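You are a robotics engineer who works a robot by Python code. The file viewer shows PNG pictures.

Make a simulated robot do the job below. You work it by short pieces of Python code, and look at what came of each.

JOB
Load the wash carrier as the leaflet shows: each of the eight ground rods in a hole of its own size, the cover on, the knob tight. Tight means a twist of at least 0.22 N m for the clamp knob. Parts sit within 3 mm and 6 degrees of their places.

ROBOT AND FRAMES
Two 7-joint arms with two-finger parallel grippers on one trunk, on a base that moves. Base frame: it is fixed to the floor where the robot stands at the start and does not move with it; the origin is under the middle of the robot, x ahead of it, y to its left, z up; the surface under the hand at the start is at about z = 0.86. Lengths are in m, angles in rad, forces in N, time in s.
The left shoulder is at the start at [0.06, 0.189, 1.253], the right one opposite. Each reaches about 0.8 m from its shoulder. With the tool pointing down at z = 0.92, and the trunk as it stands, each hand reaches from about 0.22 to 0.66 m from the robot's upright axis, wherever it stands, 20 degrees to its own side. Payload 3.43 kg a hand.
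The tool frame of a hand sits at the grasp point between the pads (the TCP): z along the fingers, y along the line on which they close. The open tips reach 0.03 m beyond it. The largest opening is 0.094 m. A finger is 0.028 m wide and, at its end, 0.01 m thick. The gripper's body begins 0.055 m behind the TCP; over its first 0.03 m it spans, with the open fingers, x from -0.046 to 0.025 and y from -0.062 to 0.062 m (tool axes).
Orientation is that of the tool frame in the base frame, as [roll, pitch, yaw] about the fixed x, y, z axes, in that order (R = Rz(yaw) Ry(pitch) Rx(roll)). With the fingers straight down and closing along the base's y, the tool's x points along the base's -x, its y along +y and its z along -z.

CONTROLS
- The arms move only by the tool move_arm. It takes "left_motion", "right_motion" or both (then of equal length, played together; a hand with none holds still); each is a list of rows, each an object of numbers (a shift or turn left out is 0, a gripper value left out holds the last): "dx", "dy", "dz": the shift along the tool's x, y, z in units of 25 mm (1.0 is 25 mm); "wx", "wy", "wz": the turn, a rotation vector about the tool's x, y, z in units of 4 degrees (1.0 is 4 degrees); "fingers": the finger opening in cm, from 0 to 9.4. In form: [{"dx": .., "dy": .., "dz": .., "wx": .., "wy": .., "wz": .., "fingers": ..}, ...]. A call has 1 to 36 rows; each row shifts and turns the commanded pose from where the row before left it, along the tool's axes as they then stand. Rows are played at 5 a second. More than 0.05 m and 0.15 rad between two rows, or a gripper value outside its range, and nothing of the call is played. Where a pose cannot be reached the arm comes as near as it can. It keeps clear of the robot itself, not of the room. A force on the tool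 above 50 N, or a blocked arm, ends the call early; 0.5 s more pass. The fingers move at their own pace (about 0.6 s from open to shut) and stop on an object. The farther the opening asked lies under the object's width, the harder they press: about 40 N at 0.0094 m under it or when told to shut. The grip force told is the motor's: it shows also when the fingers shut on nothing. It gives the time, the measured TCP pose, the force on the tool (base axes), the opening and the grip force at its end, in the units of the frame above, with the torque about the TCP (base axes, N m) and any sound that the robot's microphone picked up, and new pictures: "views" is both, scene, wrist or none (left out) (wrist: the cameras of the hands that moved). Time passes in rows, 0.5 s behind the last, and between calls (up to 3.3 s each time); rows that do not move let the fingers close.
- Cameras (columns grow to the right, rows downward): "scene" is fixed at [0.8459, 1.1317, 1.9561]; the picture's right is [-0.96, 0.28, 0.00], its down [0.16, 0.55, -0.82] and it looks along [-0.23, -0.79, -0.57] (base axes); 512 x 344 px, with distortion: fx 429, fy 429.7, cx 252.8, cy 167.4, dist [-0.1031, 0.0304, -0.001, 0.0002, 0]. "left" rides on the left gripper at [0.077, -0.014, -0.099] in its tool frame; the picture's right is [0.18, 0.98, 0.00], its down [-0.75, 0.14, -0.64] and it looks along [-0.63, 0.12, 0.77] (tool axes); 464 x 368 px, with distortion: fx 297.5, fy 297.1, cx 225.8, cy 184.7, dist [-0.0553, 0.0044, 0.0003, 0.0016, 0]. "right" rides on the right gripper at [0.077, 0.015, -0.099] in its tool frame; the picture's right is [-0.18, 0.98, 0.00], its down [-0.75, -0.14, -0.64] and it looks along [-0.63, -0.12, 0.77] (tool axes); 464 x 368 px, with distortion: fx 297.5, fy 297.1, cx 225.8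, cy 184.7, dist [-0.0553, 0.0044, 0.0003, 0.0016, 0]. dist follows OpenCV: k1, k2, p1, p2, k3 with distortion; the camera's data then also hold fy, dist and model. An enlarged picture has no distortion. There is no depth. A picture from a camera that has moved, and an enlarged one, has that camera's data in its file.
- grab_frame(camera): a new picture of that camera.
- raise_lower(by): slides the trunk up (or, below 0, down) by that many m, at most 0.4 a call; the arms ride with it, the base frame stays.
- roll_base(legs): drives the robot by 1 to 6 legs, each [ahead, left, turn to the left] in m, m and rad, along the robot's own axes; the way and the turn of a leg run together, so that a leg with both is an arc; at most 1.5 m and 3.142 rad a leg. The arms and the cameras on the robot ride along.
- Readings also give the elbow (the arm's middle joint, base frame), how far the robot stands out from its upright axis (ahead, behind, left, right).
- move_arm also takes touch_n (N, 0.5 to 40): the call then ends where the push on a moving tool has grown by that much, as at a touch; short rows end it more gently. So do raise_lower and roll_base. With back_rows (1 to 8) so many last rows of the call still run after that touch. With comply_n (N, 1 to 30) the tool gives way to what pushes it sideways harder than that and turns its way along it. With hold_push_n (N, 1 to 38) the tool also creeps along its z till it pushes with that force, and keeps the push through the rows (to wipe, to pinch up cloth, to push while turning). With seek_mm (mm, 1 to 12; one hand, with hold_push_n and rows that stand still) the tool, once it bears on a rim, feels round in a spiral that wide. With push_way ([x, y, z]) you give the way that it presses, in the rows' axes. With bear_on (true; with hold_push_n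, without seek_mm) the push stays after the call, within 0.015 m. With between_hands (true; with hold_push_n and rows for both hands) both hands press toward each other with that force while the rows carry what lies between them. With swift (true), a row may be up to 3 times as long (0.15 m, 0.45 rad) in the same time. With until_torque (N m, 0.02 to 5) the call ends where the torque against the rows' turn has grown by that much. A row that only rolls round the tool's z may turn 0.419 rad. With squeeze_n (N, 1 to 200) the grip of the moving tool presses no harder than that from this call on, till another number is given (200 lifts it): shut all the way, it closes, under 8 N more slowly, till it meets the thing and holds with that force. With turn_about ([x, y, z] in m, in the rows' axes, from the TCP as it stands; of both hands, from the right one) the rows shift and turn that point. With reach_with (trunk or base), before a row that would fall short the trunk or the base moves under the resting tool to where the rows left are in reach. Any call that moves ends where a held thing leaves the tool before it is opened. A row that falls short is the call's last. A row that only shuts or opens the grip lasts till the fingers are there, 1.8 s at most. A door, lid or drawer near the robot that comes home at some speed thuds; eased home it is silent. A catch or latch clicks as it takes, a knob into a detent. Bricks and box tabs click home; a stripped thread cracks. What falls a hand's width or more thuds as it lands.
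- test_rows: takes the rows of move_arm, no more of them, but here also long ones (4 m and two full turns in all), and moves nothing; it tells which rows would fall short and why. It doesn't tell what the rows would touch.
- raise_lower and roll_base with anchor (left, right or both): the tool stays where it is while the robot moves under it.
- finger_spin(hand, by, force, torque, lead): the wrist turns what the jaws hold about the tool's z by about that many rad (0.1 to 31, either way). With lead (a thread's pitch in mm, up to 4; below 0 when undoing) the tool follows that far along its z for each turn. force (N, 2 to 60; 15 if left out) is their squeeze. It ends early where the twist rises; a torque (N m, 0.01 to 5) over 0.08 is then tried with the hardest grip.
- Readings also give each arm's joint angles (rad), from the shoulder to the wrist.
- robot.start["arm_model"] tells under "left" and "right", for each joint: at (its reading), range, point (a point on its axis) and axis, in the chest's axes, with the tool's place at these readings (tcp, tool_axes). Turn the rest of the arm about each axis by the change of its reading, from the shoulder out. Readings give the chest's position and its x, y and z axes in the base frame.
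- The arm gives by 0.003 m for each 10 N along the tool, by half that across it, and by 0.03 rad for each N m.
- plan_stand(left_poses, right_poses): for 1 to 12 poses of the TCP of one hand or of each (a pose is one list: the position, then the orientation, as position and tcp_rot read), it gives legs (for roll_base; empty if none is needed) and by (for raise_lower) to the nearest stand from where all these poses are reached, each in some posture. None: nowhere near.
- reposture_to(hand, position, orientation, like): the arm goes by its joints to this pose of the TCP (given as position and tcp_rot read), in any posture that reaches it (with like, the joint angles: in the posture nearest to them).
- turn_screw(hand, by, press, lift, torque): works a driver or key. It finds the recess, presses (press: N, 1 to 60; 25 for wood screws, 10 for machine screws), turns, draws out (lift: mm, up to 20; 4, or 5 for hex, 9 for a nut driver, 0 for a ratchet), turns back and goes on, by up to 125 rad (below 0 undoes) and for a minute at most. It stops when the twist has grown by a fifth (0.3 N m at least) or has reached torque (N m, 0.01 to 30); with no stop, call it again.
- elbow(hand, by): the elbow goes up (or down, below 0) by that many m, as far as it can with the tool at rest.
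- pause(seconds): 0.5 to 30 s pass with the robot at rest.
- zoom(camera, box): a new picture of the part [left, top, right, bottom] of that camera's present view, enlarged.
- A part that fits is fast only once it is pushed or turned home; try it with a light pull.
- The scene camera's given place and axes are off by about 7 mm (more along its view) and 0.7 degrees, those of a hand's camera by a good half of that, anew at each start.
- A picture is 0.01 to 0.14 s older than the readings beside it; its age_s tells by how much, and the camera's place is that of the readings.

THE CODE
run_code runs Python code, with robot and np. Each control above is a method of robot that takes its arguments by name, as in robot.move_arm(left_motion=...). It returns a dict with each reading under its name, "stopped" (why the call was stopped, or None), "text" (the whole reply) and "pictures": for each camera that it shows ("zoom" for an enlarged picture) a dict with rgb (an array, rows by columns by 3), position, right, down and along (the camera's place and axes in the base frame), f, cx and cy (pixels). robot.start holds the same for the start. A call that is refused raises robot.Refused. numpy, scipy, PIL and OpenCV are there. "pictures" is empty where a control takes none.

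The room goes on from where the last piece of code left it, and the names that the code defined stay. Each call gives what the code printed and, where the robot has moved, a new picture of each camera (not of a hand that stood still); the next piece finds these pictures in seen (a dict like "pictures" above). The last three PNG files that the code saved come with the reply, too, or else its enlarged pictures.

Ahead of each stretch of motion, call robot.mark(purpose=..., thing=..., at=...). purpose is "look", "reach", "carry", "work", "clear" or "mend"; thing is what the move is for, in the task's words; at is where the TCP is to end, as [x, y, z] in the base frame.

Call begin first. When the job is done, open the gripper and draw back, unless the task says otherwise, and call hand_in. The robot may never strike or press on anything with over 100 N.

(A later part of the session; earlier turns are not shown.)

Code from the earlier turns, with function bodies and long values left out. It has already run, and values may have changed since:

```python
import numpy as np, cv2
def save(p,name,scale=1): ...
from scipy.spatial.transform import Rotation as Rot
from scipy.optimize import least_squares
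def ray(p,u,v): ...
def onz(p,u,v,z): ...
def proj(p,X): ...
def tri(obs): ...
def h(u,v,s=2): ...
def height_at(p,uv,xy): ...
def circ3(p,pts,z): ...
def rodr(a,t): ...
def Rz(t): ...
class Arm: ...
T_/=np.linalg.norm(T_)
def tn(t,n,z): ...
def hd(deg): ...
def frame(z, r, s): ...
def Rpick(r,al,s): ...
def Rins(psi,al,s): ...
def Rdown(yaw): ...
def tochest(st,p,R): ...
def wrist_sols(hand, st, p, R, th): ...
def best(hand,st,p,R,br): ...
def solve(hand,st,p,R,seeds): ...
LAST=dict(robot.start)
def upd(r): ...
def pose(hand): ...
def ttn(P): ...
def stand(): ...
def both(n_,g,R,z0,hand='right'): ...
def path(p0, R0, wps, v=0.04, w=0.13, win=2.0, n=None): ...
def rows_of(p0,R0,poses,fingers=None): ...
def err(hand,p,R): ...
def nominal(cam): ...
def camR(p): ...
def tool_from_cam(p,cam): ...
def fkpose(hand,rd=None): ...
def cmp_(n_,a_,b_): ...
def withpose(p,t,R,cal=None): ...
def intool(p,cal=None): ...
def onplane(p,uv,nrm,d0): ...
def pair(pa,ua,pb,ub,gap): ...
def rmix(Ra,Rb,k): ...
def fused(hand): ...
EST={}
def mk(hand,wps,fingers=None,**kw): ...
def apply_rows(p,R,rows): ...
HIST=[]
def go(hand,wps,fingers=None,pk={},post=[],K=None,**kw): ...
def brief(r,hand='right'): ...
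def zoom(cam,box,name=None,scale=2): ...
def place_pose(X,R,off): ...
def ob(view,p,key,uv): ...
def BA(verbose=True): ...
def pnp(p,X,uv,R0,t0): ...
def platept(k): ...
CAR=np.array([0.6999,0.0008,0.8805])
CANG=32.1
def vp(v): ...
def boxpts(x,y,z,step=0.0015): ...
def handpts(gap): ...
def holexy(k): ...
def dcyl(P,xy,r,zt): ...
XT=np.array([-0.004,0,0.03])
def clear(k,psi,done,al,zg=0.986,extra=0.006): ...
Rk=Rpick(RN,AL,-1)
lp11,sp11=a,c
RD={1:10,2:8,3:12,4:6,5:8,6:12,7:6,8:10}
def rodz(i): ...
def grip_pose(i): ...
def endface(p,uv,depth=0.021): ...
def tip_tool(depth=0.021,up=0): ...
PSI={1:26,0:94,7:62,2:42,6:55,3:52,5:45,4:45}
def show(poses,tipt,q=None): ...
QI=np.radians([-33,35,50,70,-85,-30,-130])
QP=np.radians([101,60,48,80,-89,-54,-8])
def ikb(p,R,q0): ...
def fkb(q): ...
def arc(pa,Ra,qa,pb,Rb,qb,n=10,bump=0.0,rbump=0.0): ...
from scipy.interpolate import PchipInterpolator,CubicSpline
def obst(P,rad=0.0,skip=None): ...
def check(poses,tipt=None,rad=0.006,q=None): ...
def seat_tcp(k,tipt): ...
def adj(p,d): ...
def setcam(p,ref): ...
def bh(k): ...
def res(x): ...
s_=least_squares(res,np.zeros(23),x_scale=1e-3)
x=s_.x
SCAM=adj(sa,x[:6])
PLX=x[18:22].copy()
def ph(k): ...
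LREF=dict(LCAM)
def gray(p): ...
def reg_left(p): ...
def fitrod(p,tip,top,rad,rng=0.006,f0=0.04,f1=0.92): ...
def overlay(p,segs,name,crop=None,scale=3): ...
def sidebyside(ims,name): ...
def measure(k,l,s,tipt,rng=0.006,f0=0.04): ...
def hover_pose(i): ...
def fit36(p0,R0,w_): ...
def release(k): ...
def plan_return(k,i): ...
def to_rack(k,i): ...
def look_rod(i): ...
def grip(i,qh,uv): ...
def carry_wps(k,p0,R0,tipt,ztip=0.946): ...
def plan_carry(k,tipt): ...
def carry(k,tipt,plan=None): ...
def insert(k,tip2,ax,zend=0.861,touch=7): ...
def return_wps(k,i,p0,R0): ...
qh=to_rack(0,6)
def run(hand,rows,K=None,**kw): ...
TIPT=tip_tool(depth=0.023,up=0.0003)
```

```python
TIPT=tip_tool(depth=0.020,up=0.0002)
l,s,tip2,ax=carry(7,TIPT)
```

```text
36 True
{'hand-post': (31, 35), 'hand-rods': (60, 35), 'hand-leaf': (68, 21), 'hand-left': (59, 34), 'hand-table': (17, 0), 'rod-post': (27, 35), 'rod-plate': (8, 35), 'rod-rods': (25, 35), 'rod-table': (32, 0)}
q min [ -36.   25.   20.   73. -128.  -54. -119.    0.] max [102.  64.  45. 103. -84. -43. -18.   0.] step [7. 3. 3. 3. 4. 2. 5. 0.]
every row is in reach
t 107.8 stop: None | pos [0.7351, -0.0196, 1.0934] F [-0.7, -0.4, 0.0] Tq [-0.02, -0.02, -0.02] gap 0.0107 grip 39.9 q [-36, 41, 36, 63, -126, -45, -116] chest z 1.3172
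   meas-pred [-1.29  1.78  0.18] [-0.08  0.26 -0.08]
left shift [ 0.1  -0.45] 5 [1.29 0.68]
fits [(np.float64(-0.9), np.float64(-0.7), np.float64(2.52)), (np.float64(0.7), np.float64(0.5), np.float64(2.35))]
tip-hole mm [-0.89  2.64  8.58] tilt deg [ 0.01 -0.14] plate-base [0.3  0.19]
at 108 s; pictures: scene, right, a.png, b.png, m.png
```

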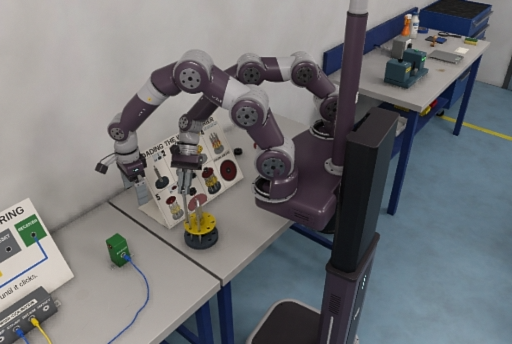

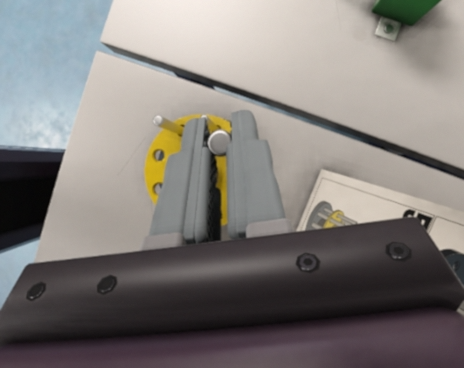

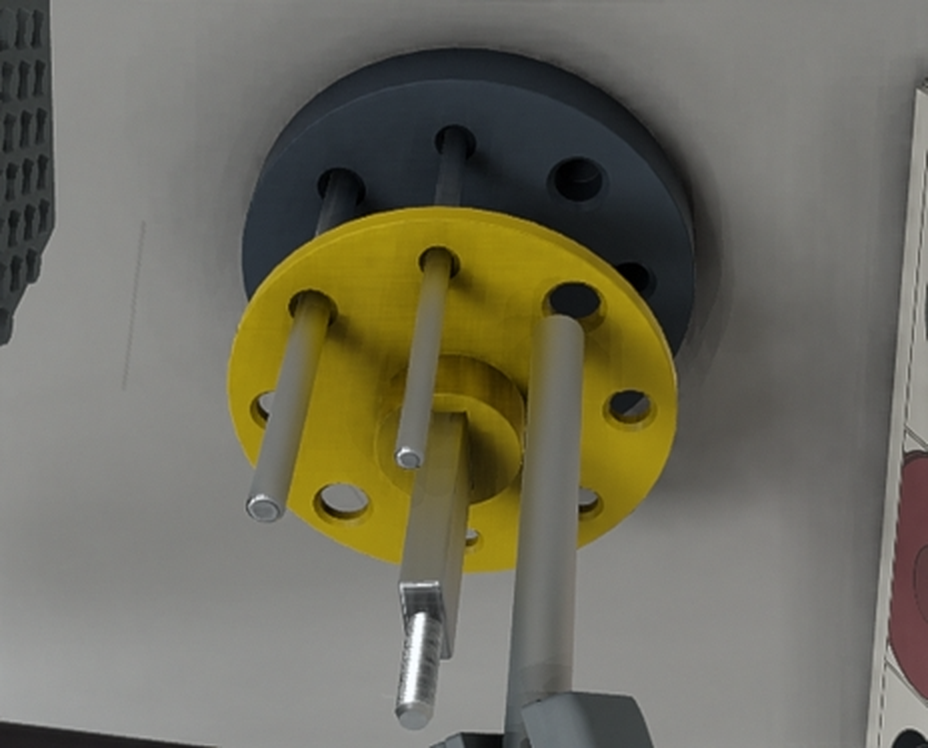

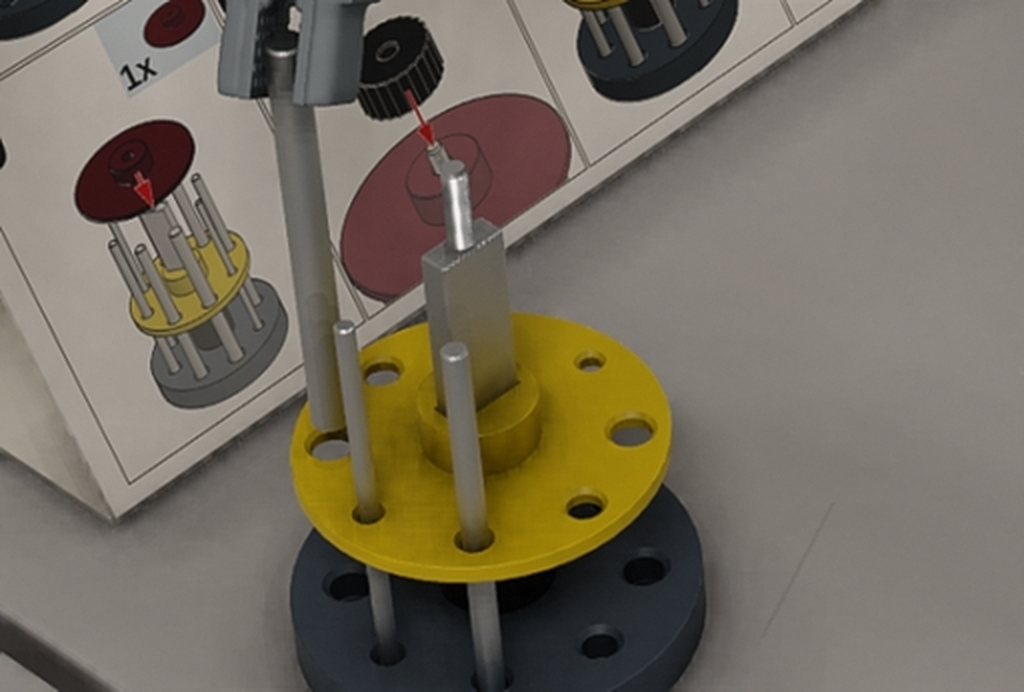

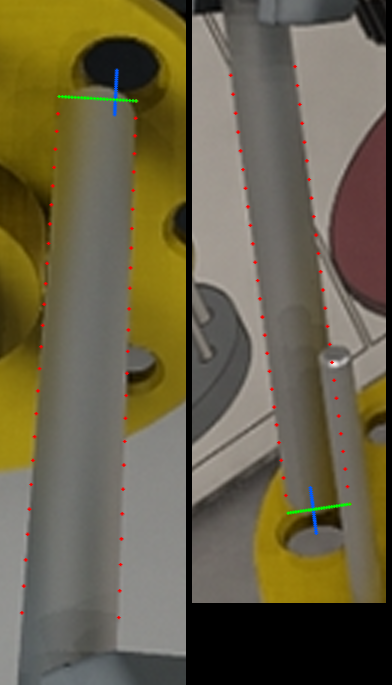

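```python
def reg_left(p):
    q=setcam(p,LREF); g0,g1=gray(LREF),gray(p); sh=[]
    pts=[(bh(7),14),(bh(1),14),(bh(0),14)]+[(np.r_[CAR[:2],0.8725]+0.061*hd(a_),26) for a_ in(-20,10,40,70)]+[(np.r_[CAR[:2],1.039],14),(np.r_[CAR[:2],1.0105]+0.012*hd(CANG),12)]
    for X_,w in pts:
        u0=proj(LREF,X_)[0]; u1=proj(q,X_)[0]; a0=np.round(u0).astype(int); a1=np.round(u1).astype(int); m=6
        if min(a1)<w+m or min(a0)<w or a1[1]+w+m>=g1.shape[0]: continue
        Tm=g0[a0[1]-w:a0[1]+w+1,a0[0]-w:a0[0]+w+1]; I=g1[a1[1]-w-m:a1[1]+w+m+1,a1[0]-w-m:a1[0]+w+m+1]
        C=cv2.matchTemplate(I,Tm,cv2.TM_CCOEFF_NORMED); j,i=np.unravel_index(C.argmax(),C.shape)
        if C.max()<0.95 or i in(0,2*m) or j in(0,2*m): continue
        sub=lambda a_,b_,c_:0.5*(a_-c_)/(a_-2*b_+c_)
        sh.append(a1+[i-m+sub(*C[j,i-1:i+2]),j-m+sub(*C[j-1:j+2,i])]+(u0-a0)-u1)
    sh=np.array(sh); d=np.median(sh,0); q['cx']=q['cx']+d[0]; q['cy']=q['cy']+d[1]
    print('left shift',d.round(2),len(sh),sh.std(0).round(2)); return q
tip2,ax=measure(7,l,s,TIPT)
PLX[:]=[0.0002,-0.0001,0,-0.004]
r=insert(7,tip2,ax)
```

```text
left shift [ 0.1  -0.45] 5 [0.94 0.33]
fits [(np.float64(-0.9), np.float64(-0.7), np.float64(2.52)), (np.float64(0.7), np.float64(0.5), np.float64(2.35))]
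tip-hole mm [-0.89  2.64  8.58] tilt deg [ 0.01 -0.14] plate-base [0.3  0.19]
t 112.2 stop: stopped in row 19 (right hand): the force on the tool changed by as much as was asked; the commanded pose now lies on the row's line, as far along as the tool got | pos [0.7368, -0.0246, 1.0141] F [-0.5, 1.3, 0.1] Tq [0.09, 0.06, 0.01] gap 0.0107 grip 39.6 q [-36, 53, 37, 54, -122, -42, -122] chest z 1.3171
    ["stopped in row 19 (right hand): the force on the tool changed by as much as was asked; the commanded pose now lies on the row's line, as far along as the tool got"]
   meas-pred [ 0.93 -1.06  5.22] [0.16 0.02 0.13]
tip now [ 0.7439 -0.0102  0.8662]
at 112 s; pictures: scene, right, m.png, a.png, b.png
```

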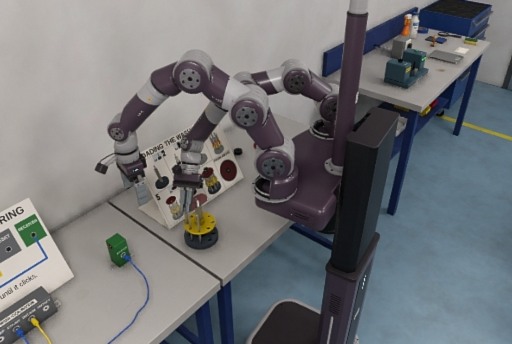

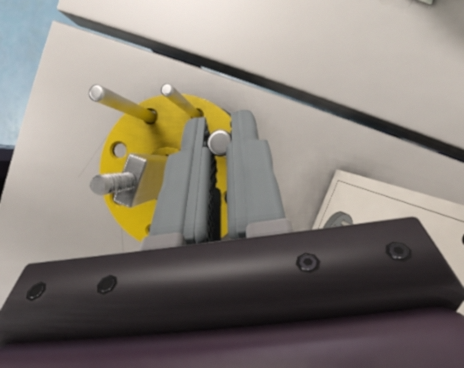

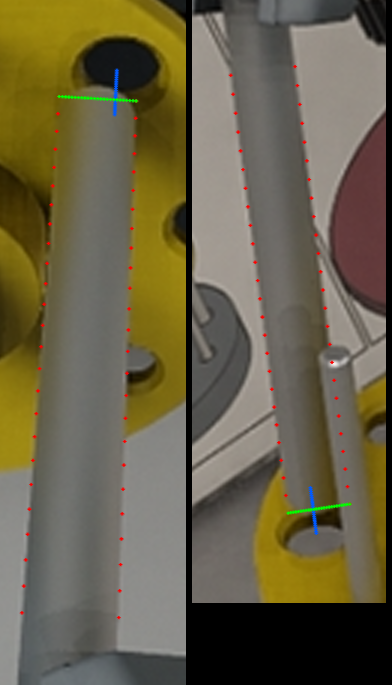

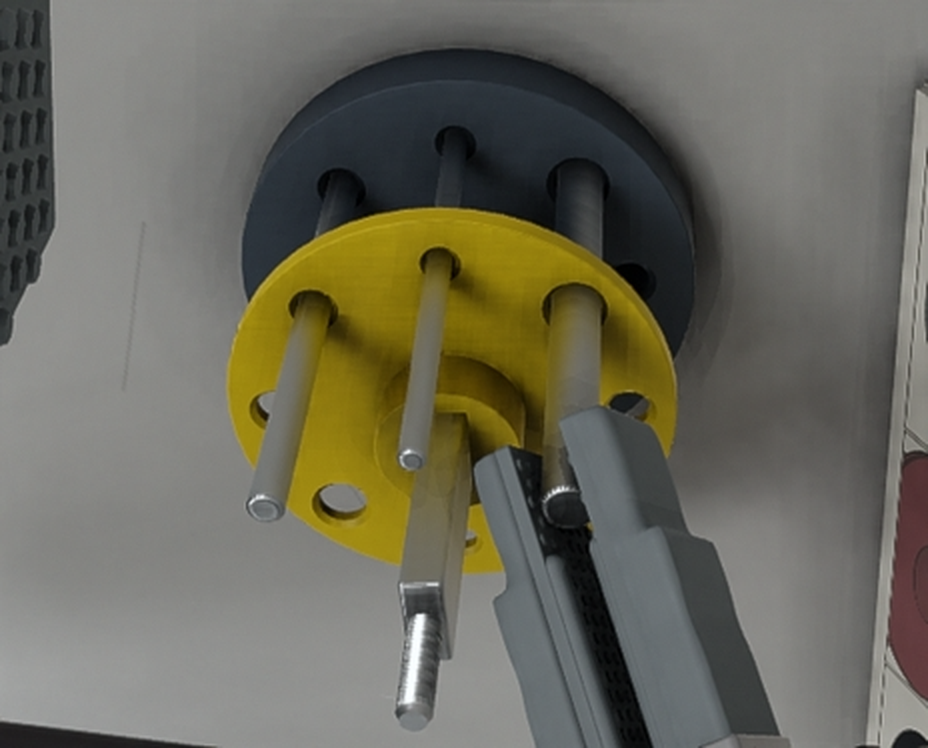

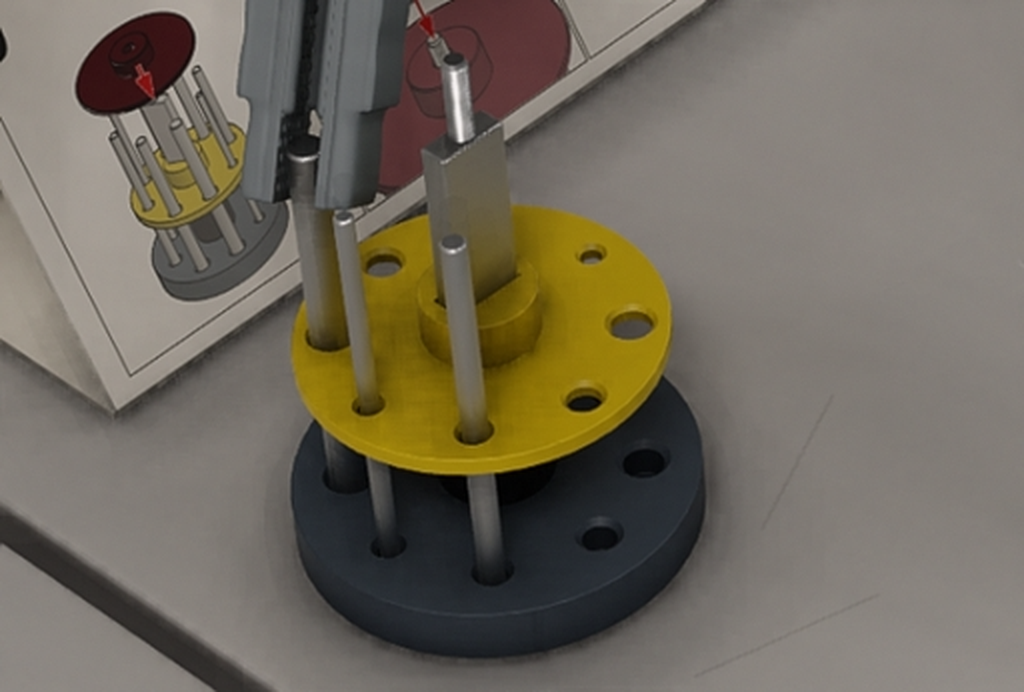

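```python
def upd_plate(s,ks):
    q=setcam(s,SCAM); ref=setcam(sp11,SCAM); g0,g1=gray(ref),gray(s); obs=[]
    P0=lambda k: np.r_[CAR[:2]+x[18:20],0.9365+x[20]]+0.0441*hd(CANG+45*k+np.degrees(x[21]))
    for k in ks:
        u0=proj(ref,P0(k))[0]; u1=proj(q,P0(k))[0]; a0=np.round(u0).astype(int); a1=np.round(u1).astype(int); w=12;m=5
        C=cv2.matchTemplate(g1[a1[1]-9-m:a1[1]+9+m+1,a1[0]-w-m:a1[0]+w+m+1],g0[a0[1]-9:a0[1]+10,a0[0]-w:a0[0]+w+1],cv2.TM_CCOEFF_NORMED); j,i=np.unravel_index(C.argmax(),C.shape)
        if C.max()<0.85 or i in(0,2*m) or j in(0,2*m): continue
        sub=lambda a_,b_,c_:0.5*(a_-c_)/(a_-2*b_+c_)
        obs.append((k,a1+[i-m+sub(*C[j,i-1:i+2]),j-m+sub(*C[j-1:j+2,i])]+(u0-a0)))
    def rs(v):
        PLX[[0,1,3]]=v; return np.r_[np.concatenate([proj(q,ph(k))[0]-uv for k,uv in obs]+[np.zeros(0)])/0.4,v[:2]/0.0004,(v[2]+0.01)/0.02]
    v=least_squares(rs,np.zeros(3),x_scale=1e-3).x; PLX[[0,1,3]]=v; print('plate',len(obs),(v[:2]*1e3).round(2),np.degrees(v[2]).round(2))
x=s_.x if hasattr(s_,'x') else x
r=release(7)
upd_plate(zoom('scene',[160,195,245,252]),[2,3,4,6])
qh=to_rack(7,8)
```

```text
t 113.6 stop: None | pos [0.7368, -0.025, 1.0472] F [0.1, 0.7, -0.2] Tq [-0.01, -0.01, 0.01] gap 0.0168 grip 0.1 q [-36, 47, 37, 58, -123, -43, -120] chest z 1.3172
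   meas-pred [-0.16 -0.2  -0.82] [ 0.15 -0.05 -0.09]
plate 4 [ 0.15 -0.02] -0.89
36 swift False
{'hand-post': (22, 0), 'hand-plate': (70, 0), 'hand-rods': (16, 0), 'hand-table': (37, 35)}
q min [ -35.   24.   37.   60. -124.  -55. -119.    0.] max [108.  61.  52. 108. -77. -42. -36.   0.] step [6. 3. 1. 4. 3. 1. 4. 0.]
every row is in reach
t 121.7 stop: None | pos [0.1496, -0.2292, 0.9275] F [-1.1, -0.7, 0.6] Tq [0.0, 0.01, 0.02] gap 0.0217 grip 0.0 q [108, 59, 55, 94, -80, -54, -34] chest z 1.3184
   meas-pred [-1.41  0.55 -0.29] [-0.27 -0.07  0.33]
predicted centre [437.5742 388.4705]
at 122 s; pictures: scene, right, a.png
```

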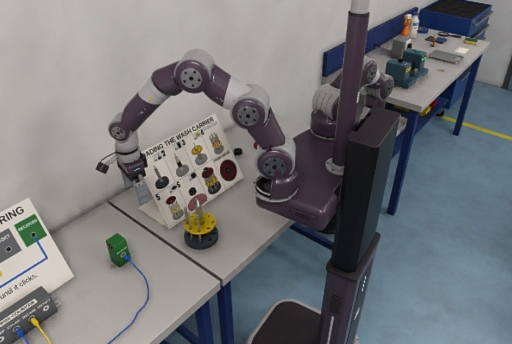

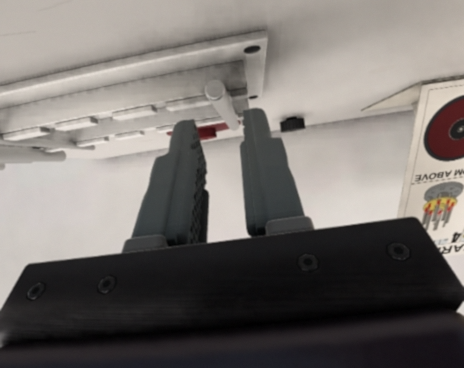

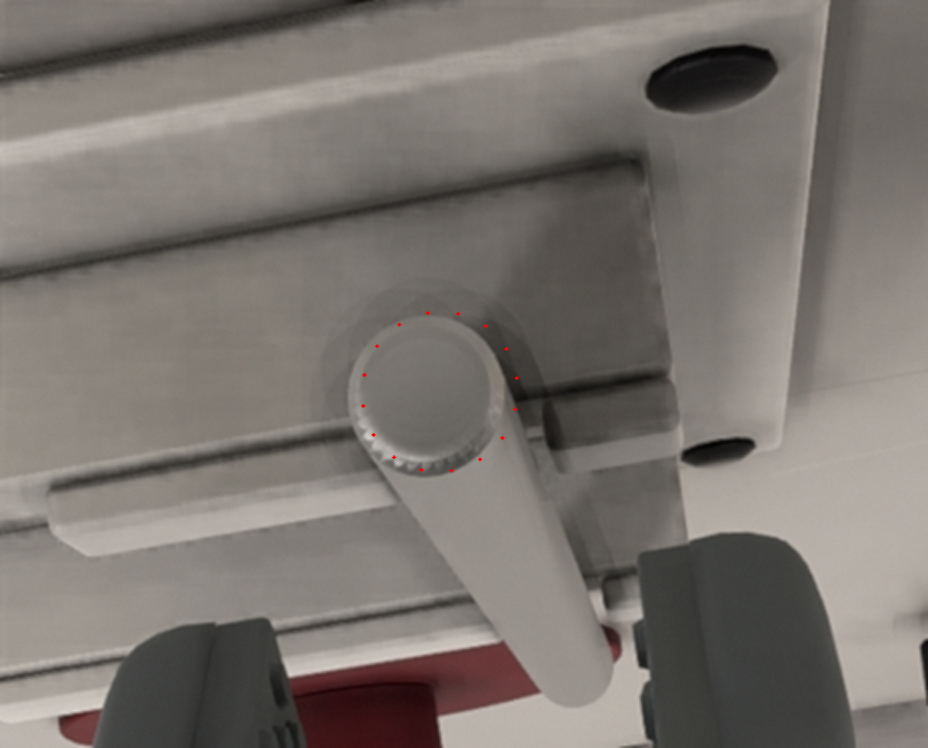

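```python
def grip_carry(i,k,uv):
    a=grip(i,qh,uv); save(a,'g.png',2)
    g=LAST['right_finger_gap']; assert abs(g-(RD[i]/1000-0.0014))<0.0006,g
    return carry(k,TIPT)
TIPT=tip_tool(depth=0.0215,up=0.0003)
l,s,tip2,ax=grip_carry(8,2,(424,392))
```

```text
seen - model mm [-0.8904 -0.      0.0655]
t 123.4 stop: None | pos [0.1584, -0.2423, 0.8997] F [0.14, -0.14, -0.32] Tq [0.05, 0.01, 0.0] gap 0.0087 grip 40.1 q [103, 65, 55, 88, -76, -57, -33] chest z 1.3184
   meas-pred [ 1.84 -2.22 -2.04] [-0.1  -0.03 -0.07]
36 False
{'hand-post': (31, 35), 'hand-rods': (59, 35), 'hand-table': (15, 0), 'rod-post': (35, 35), 'rod-plate': (8, 35), 'rod-rods': (25, 35), 'rod-table': (30, 0)}
q min [ -44.   12.   40.   89.  -92.  -56. -138.    0.] max [104.  63.  54. 110. -76. -26. -33.   0.] step [6. 3. 2. 4. 3. 2. 5. 0.]
every row is in reach
t 131.1 stop: None | pos [0.6675, 0.0289, 1.089] F [0.0, 0.2, -0.6] Tq [-0.02, 0.0, -0.03] gap 0.0087 grip 39.7 q [-44, 14, 61, 77, -94, -25, -127] chest z 1.3184
   meas-pred [ 1.74  0.06 -1.54] [-0.11  0.1   0.03]
left shift [ 0.55 -0.03] 4 [0.64 0.07]
fits [(np.float64(1.5), np.float64(1.4), np.float64(3.25)), (np.float64(0.0), np.float64(0.0), np.float64(2.07))]
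tip-hole mm [ 0.37 -2.02  7.17] tilt deg [0.06 0.11] plate-base [0.73 0.34]
at 131 s; pictures: scene, right, a.png, b.png, m.png
```

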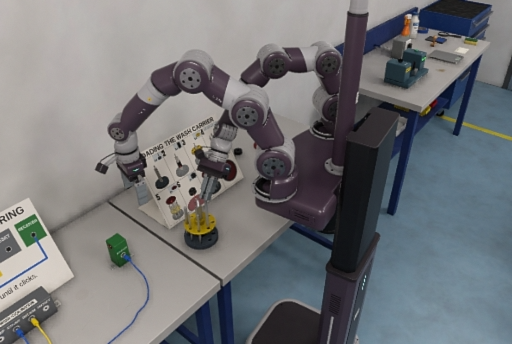

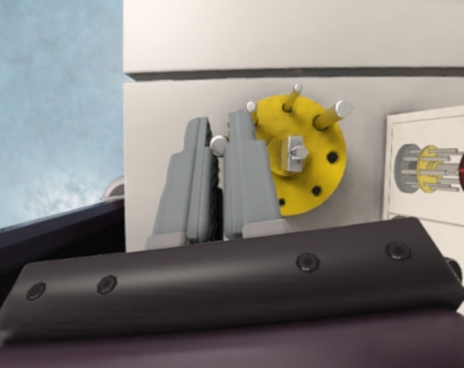

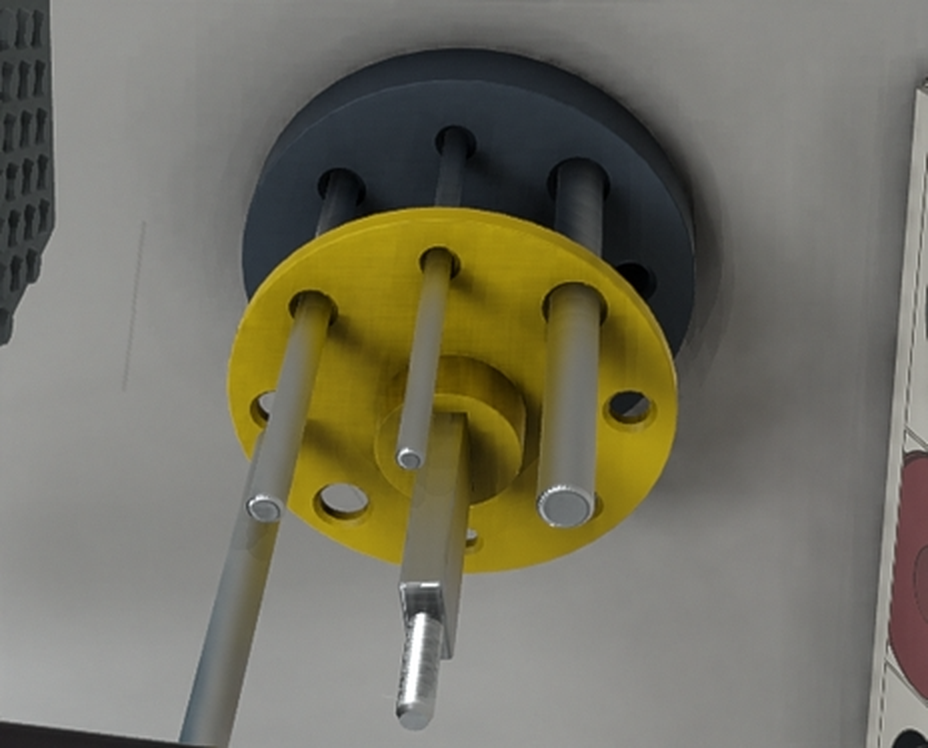

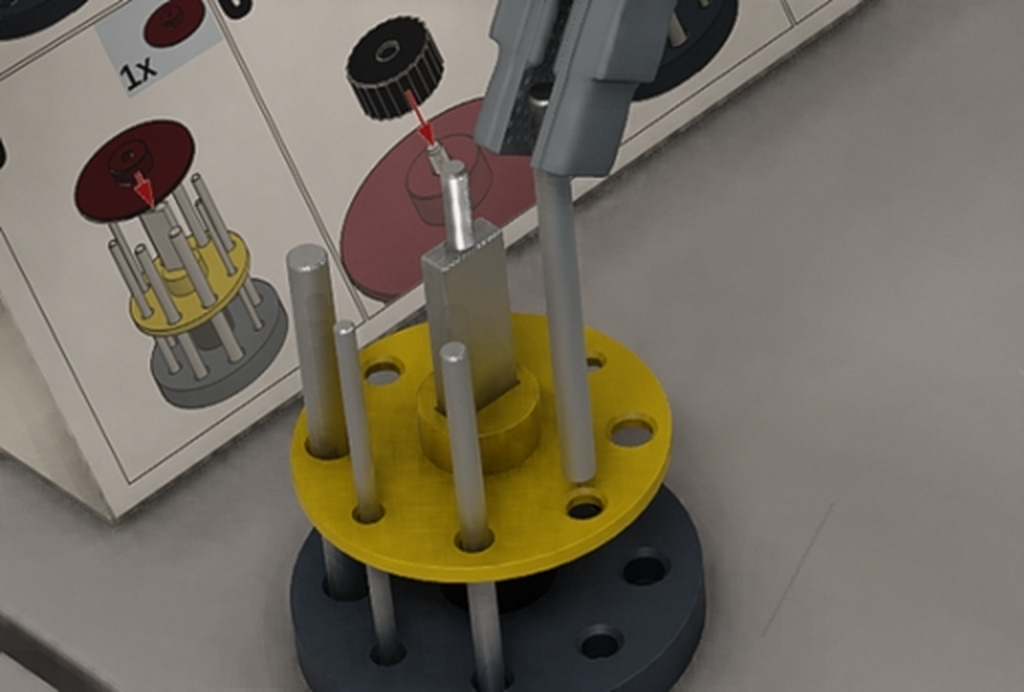

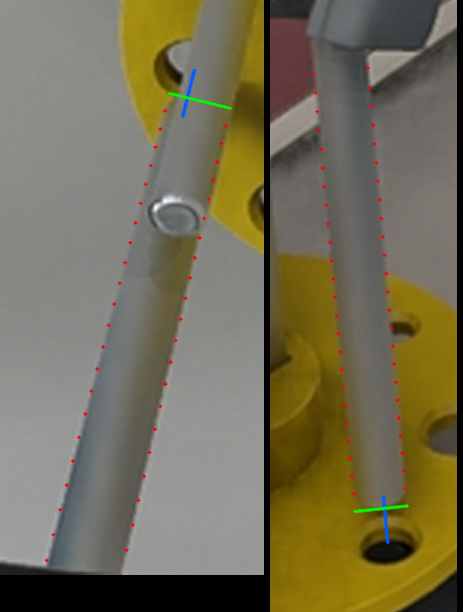

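```python
r=insert(2,tip2,ax,zend=0.857)
```

```text
t 135.4 stop: stopped in row 19 (right hand): the force on the tool changed by as much as was asked; the commanded pose now lies on the row's line, as far along as the tool got | pos [0.6684, 0.0297, 1.011] F [0.2, -0.9, 0.4] Tq [-0.01, -0.09, 0.03] gap 0.0087 grip 40.1 q [-44, 24, 71, 61, -83, -25, -138] chest z 1.3176
    ["stopped in row 19 (right hand): the force on the tool changed by as much as was asked; the commanded pose now lies on the row's line, as far along as the tool got"]
   meas-pred [1.97 0.13 7.08] [-0.14  0.19 -0.06]
tip now [0.6787 0.0384 0.8641]
at 135 s; pictures: scene, right, a.png, b.png
```

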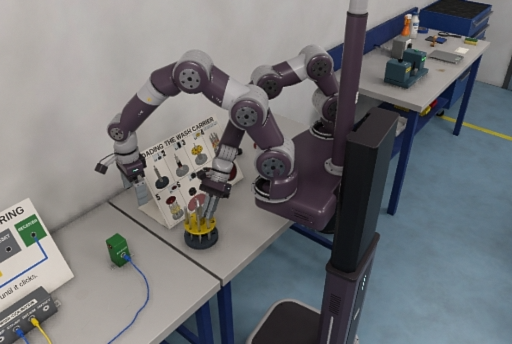

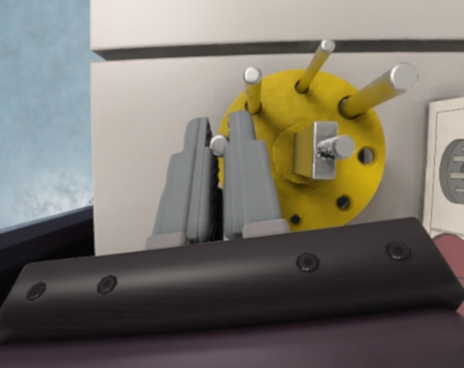

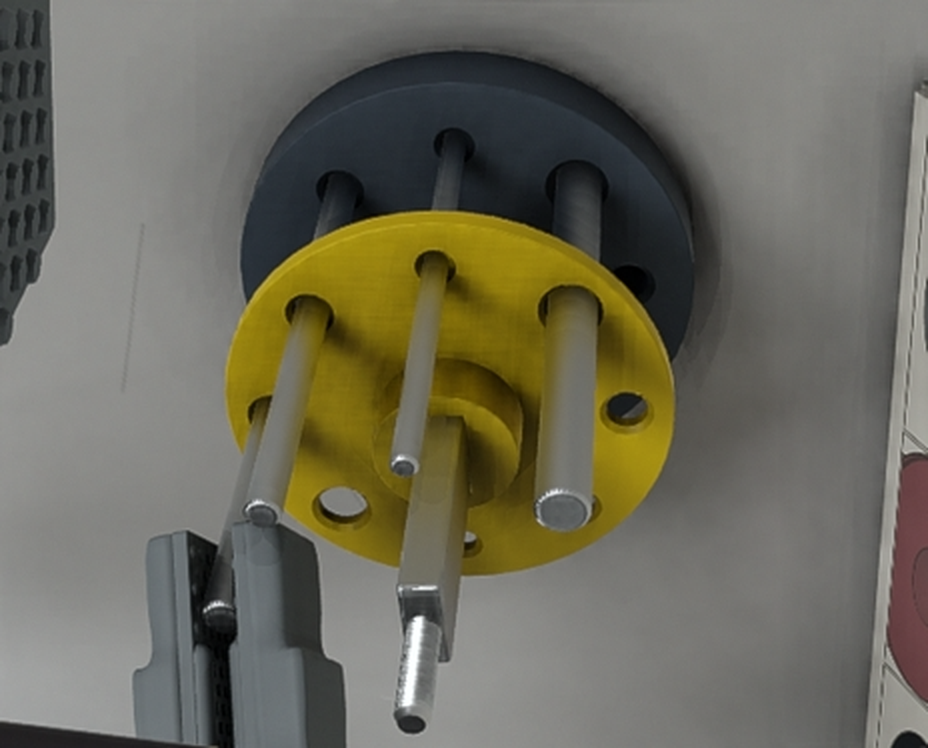

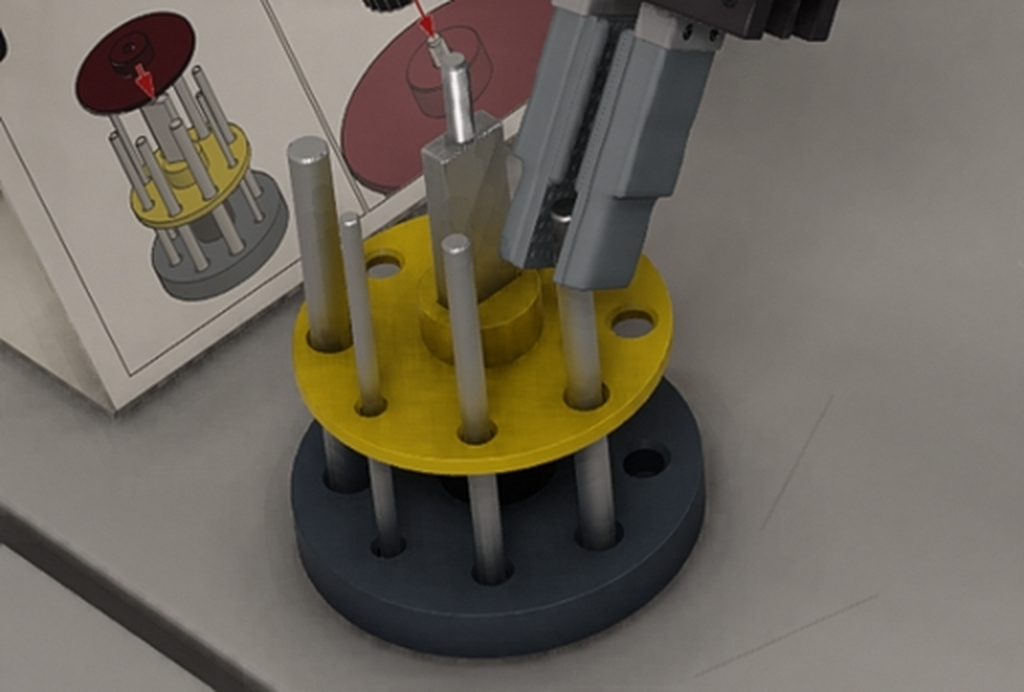

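```python
r=release(2)
upd_plate(zoom('scene',[160,195,245,252]),[3,4,6])
qh=to_rack(2,1)
```

```text
t 137.7 stop: None | pos [0.6653, 0.0294, 1.0465] F [-0.7, -0.3, -0.1] Tq [-0.04, -0.01, -0.01] gap 0.0147 grip 0.0 q [-44, 18, 69, 68, -87, -26, -134] chest z 1.3179
   meas-pred [-2.85 -0.31  2.14] [ 0.11  0.07 -0.06]
plate 1 [ 0.06 -0.06] -0.28
35 swift False
{'hand-post': (20, 0), 'hand-plate': (67, 0), 'hand-rods': (12, 0), 'hand-table': (37, 34)}
q min [ -44.    7.   14.   68. -106.  -57. -137.    0.] max [102.  80.  66. 113. -61. -26.  21.   0.] step [7. 4. 3. 6. 6. 2. 9. 0.]
every row is in reach
t 145.7 stop: None | pos [-0.0627, -0.3668, 0.9266] F [0.2, 1.1, 0.9] Tq [0.0, -0.03, -0.01] gap 0.0219 grip 0.0 q [102, 78, 22, 62, -106, -57, 23] chest z 1.317
   meas-pred [-0.81  0.47 -1.85] [-0.05 -0.31 -0.17]
predicted centre [433.599  409.5532]
at 146 s; pictures: scene, right, left, a.png
```

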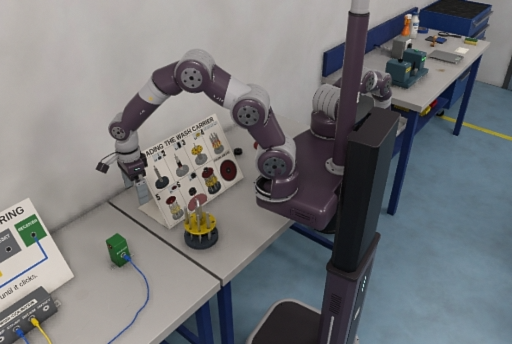

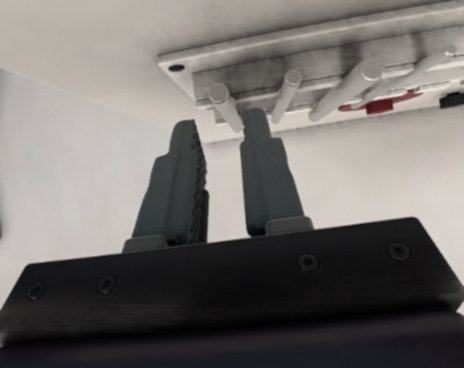

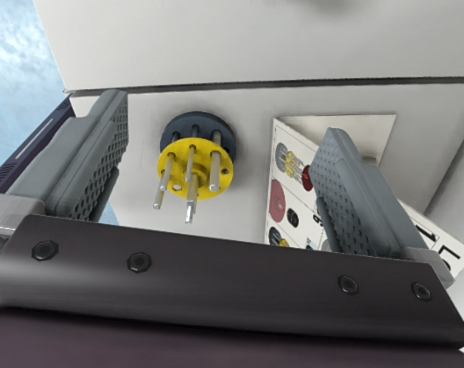

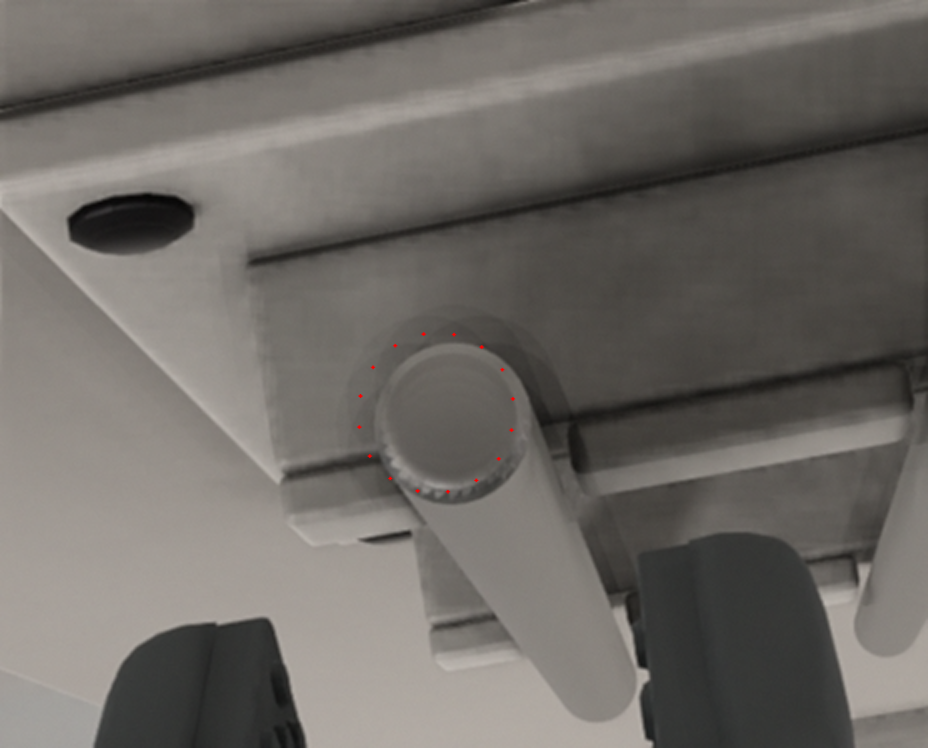

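```python
l,s,tip2,ax=grip_carry(1,6,(450,419))
```

```text
seen - model mm [0.9415 0.     0.7655]
t 147.3 stop: None | pos [-0.0542, -0.377, 0.9016] F [-0.04, 0.05, -0.16] Tq [-0.03, -0.04, -0.01] gap 0.009 grip 39.5 q [100, 83, 21, 58, -105, -57, 23] chest z 1.317
   meas-pred [-0.81  0.26  0.24] [ 0.23 -0.02  0.05]
36 True
{'hand-post': (35, 35), 'hand-rods': (61, 35), 'hand-table': (16, 0), 'rod-post': (35, 35), 'rod-plate': (8, 35), 'rod-rods': (23, 35), 'rod-table': (31, 0)}
q min [ -33.   19.   21.   59. -120.  -57. -124.    0.] max [100.  81.  44. 108. -95. -38.  23.   0.] step [7. 4. 2. 3. 3. 1. 7. 0.]
every row is in reach
t 155.7 stop: None | pos [0.7131, -0.0491, 1.0919] F [0.3, -0.6, -0.9] Tq [-0.02, 0.01, 0.04] gap 0.009 grip 40.1 q [-32, 34, 43, 66, -121, -41, -119] chest z 1.318
   meas-pred [-1.83 -0.88  0.02] [0.02 0.15 0.02]
left shift [ 1.56 -0.61] 4 [0.41 0.41]
fits [(np.float64(-0.4), np.float64(-0.8), np.float64(2.88)), (np.float64(1.1), np.float64(1.1), np.float64(2.51))]
tip-hole mm [-0.4   0.65  8.51] tilt deg [0.1  0.25] plate-base [-0.12 -0.18]
at 156 s; pictures: scene, right, a.png, b.png, m.png
```

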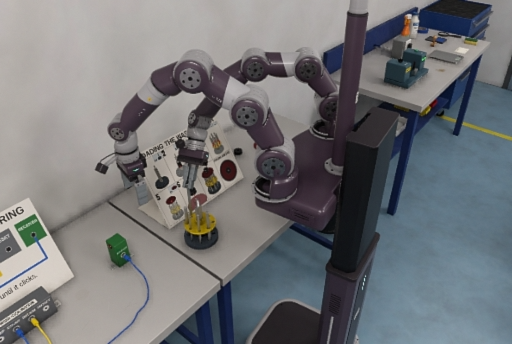

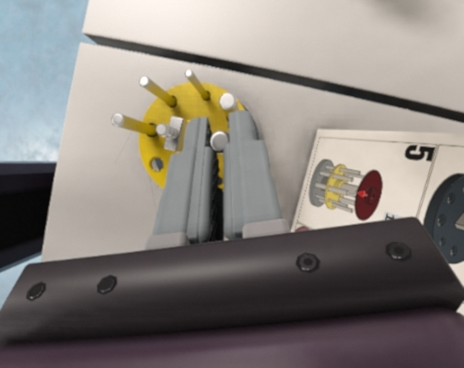

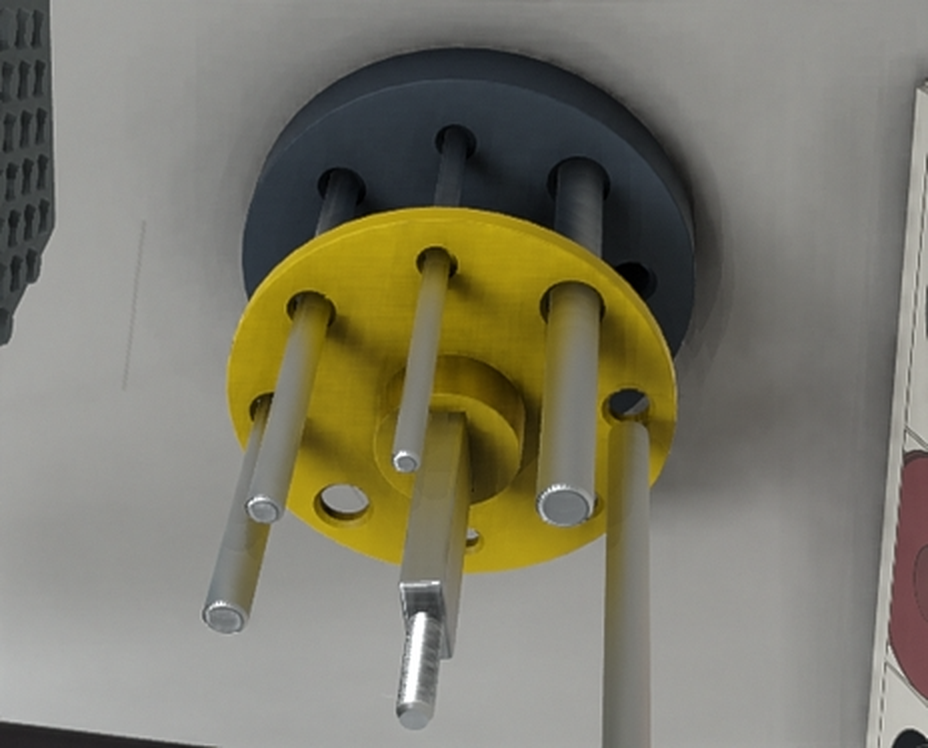

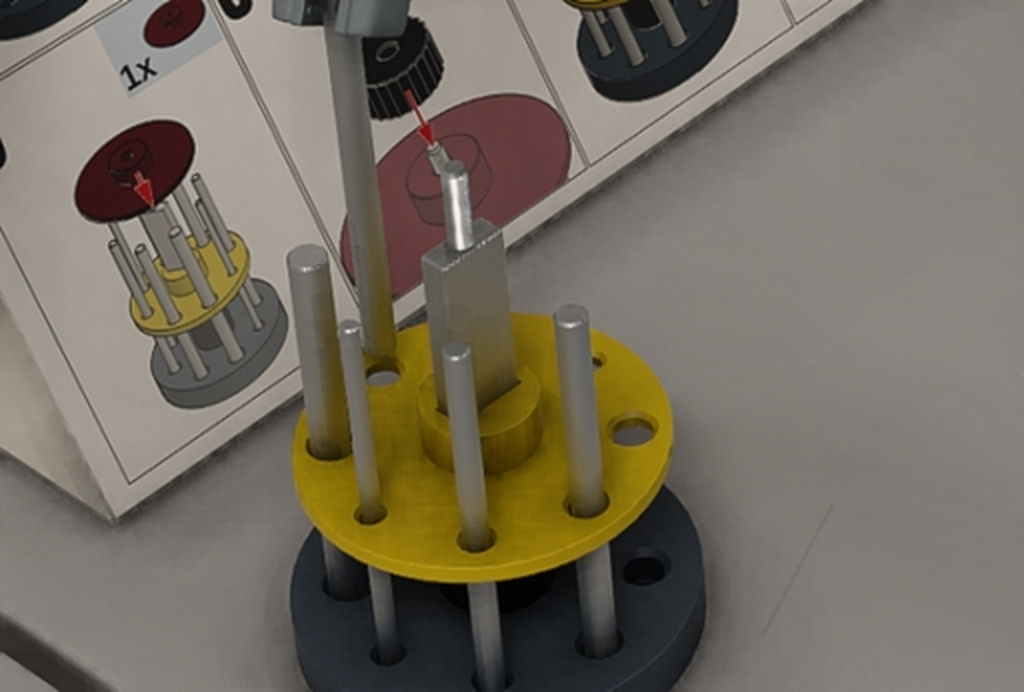

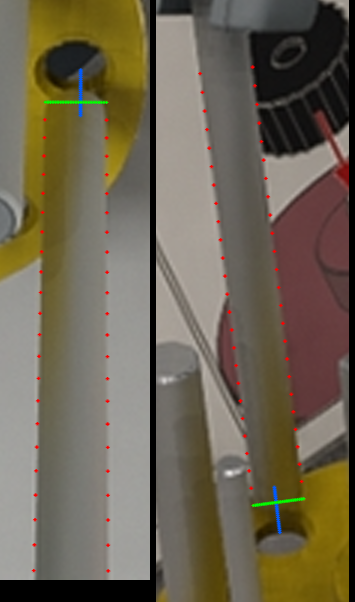

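```python
r=insert(6,tip2-[0,0.0003,0],ax,zend=0.858)
```

```text
t 159.9 stop: stopped in row 18 (right hand): the force on the tool changed by as much as was asked; the commanded pose now lies on the row's line, as far along as the tool got | pos [0.7148, -0.0485, 1.0137] F [0.4, -0.6, -0.3] Tq [-0.01, -0.09, -0.04] gap 0.009 grip 39.9 q [-32, 45, 46, 58, -115, -38, -127] chest z 1.318
    ["stopped in row 18 (right hand): the force on the tool changed by as much as was asked; the commanded pose now lies on the row's line, as far along as the tool got"]
   meas-pred [ 1.07  0.81 10.17] [-0.17 -0.01  0.01]
tip now [ 0.7243 -0.0359  0.8682]
at 160 s; pictures: scene, right, a.png, b.png
```

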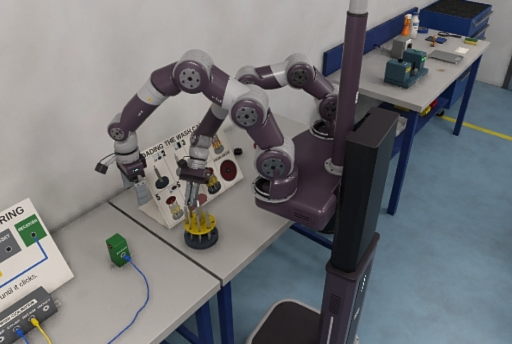

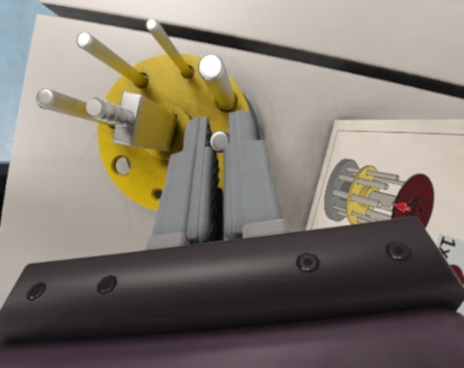

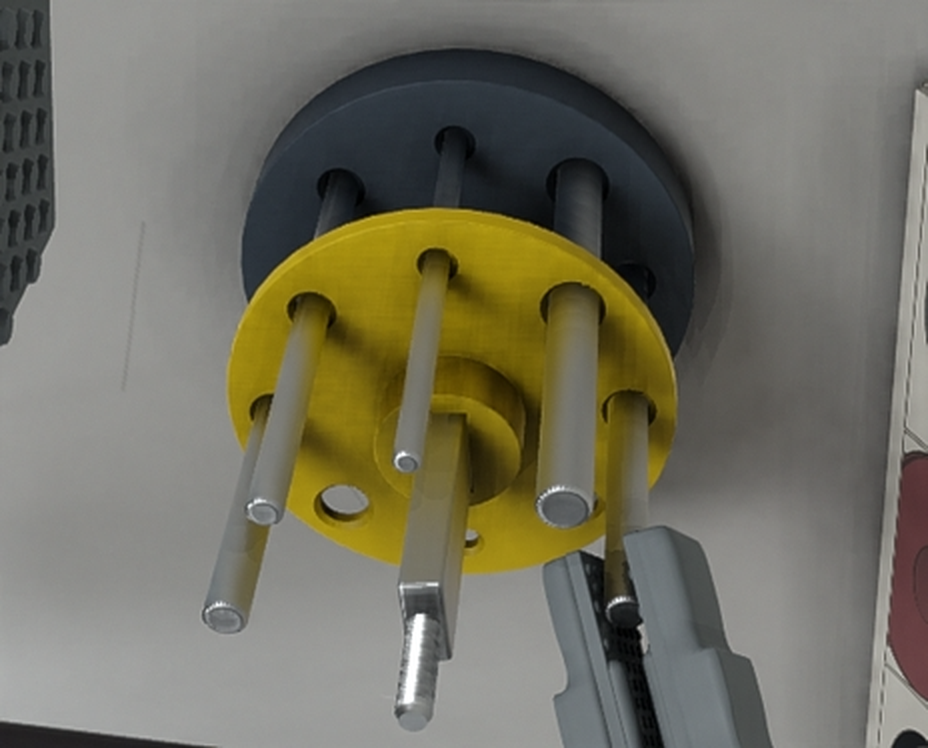

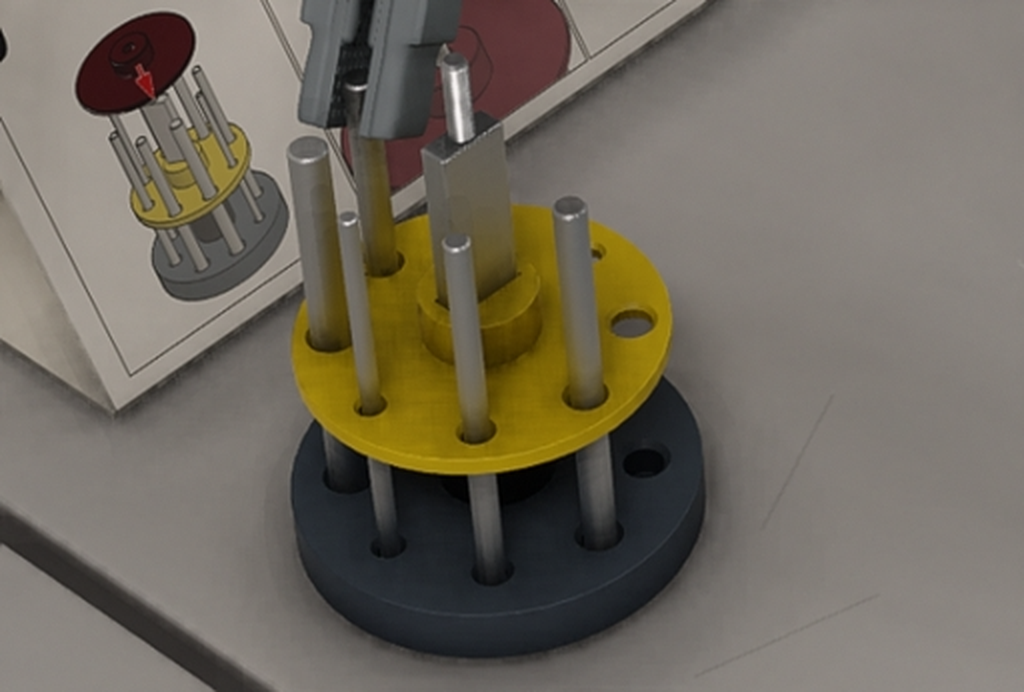

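```python
r=release(6)
qh=to_rack(6,3)
```

```text
t 161.6 stop: None | pos [0.7139, -0.0493, 1.047] F [0.2, -0.5, 0.0] Tq [0.01, -0.02, -0.01] gap 0.0148 grip 0.0 q [-32, 40, 45, 62, -117, -39, -124] chest z 1.318
   meas-pred [-0.95  0.3  -0.95] [-0.28  0.07 -0.11]
36 swift False
{'hand-post': (20, 0), 'hand-rods': (16, 0), 'hand-table': (38, 35)}
q min [ -32.   18.   22.   63. -118.  -54. -123.    0.] max [103.  72.  48. 111. -83. -37.   4.   0.] step [6. 3. 2. 4. 4. 1. 6. 0.]
every row is in reach
t 169.8 stop: None | pos [-0.001, -0.3263, 0.9283] F [0.0, 0.5, 0.3] Tq [0.0, 0.03, -0.01] gap 0.0234 grip 0.0 q [102, 69, 30, 77, -97, -54, 5] chest z 1.3189
   meas-pred [ 0.82  0.46 -0.57] [ 0.22  0.1  -0.08]
predicted centre [412.7079 394.2786]
at 170 s; pictures: scene, right, a.png
```

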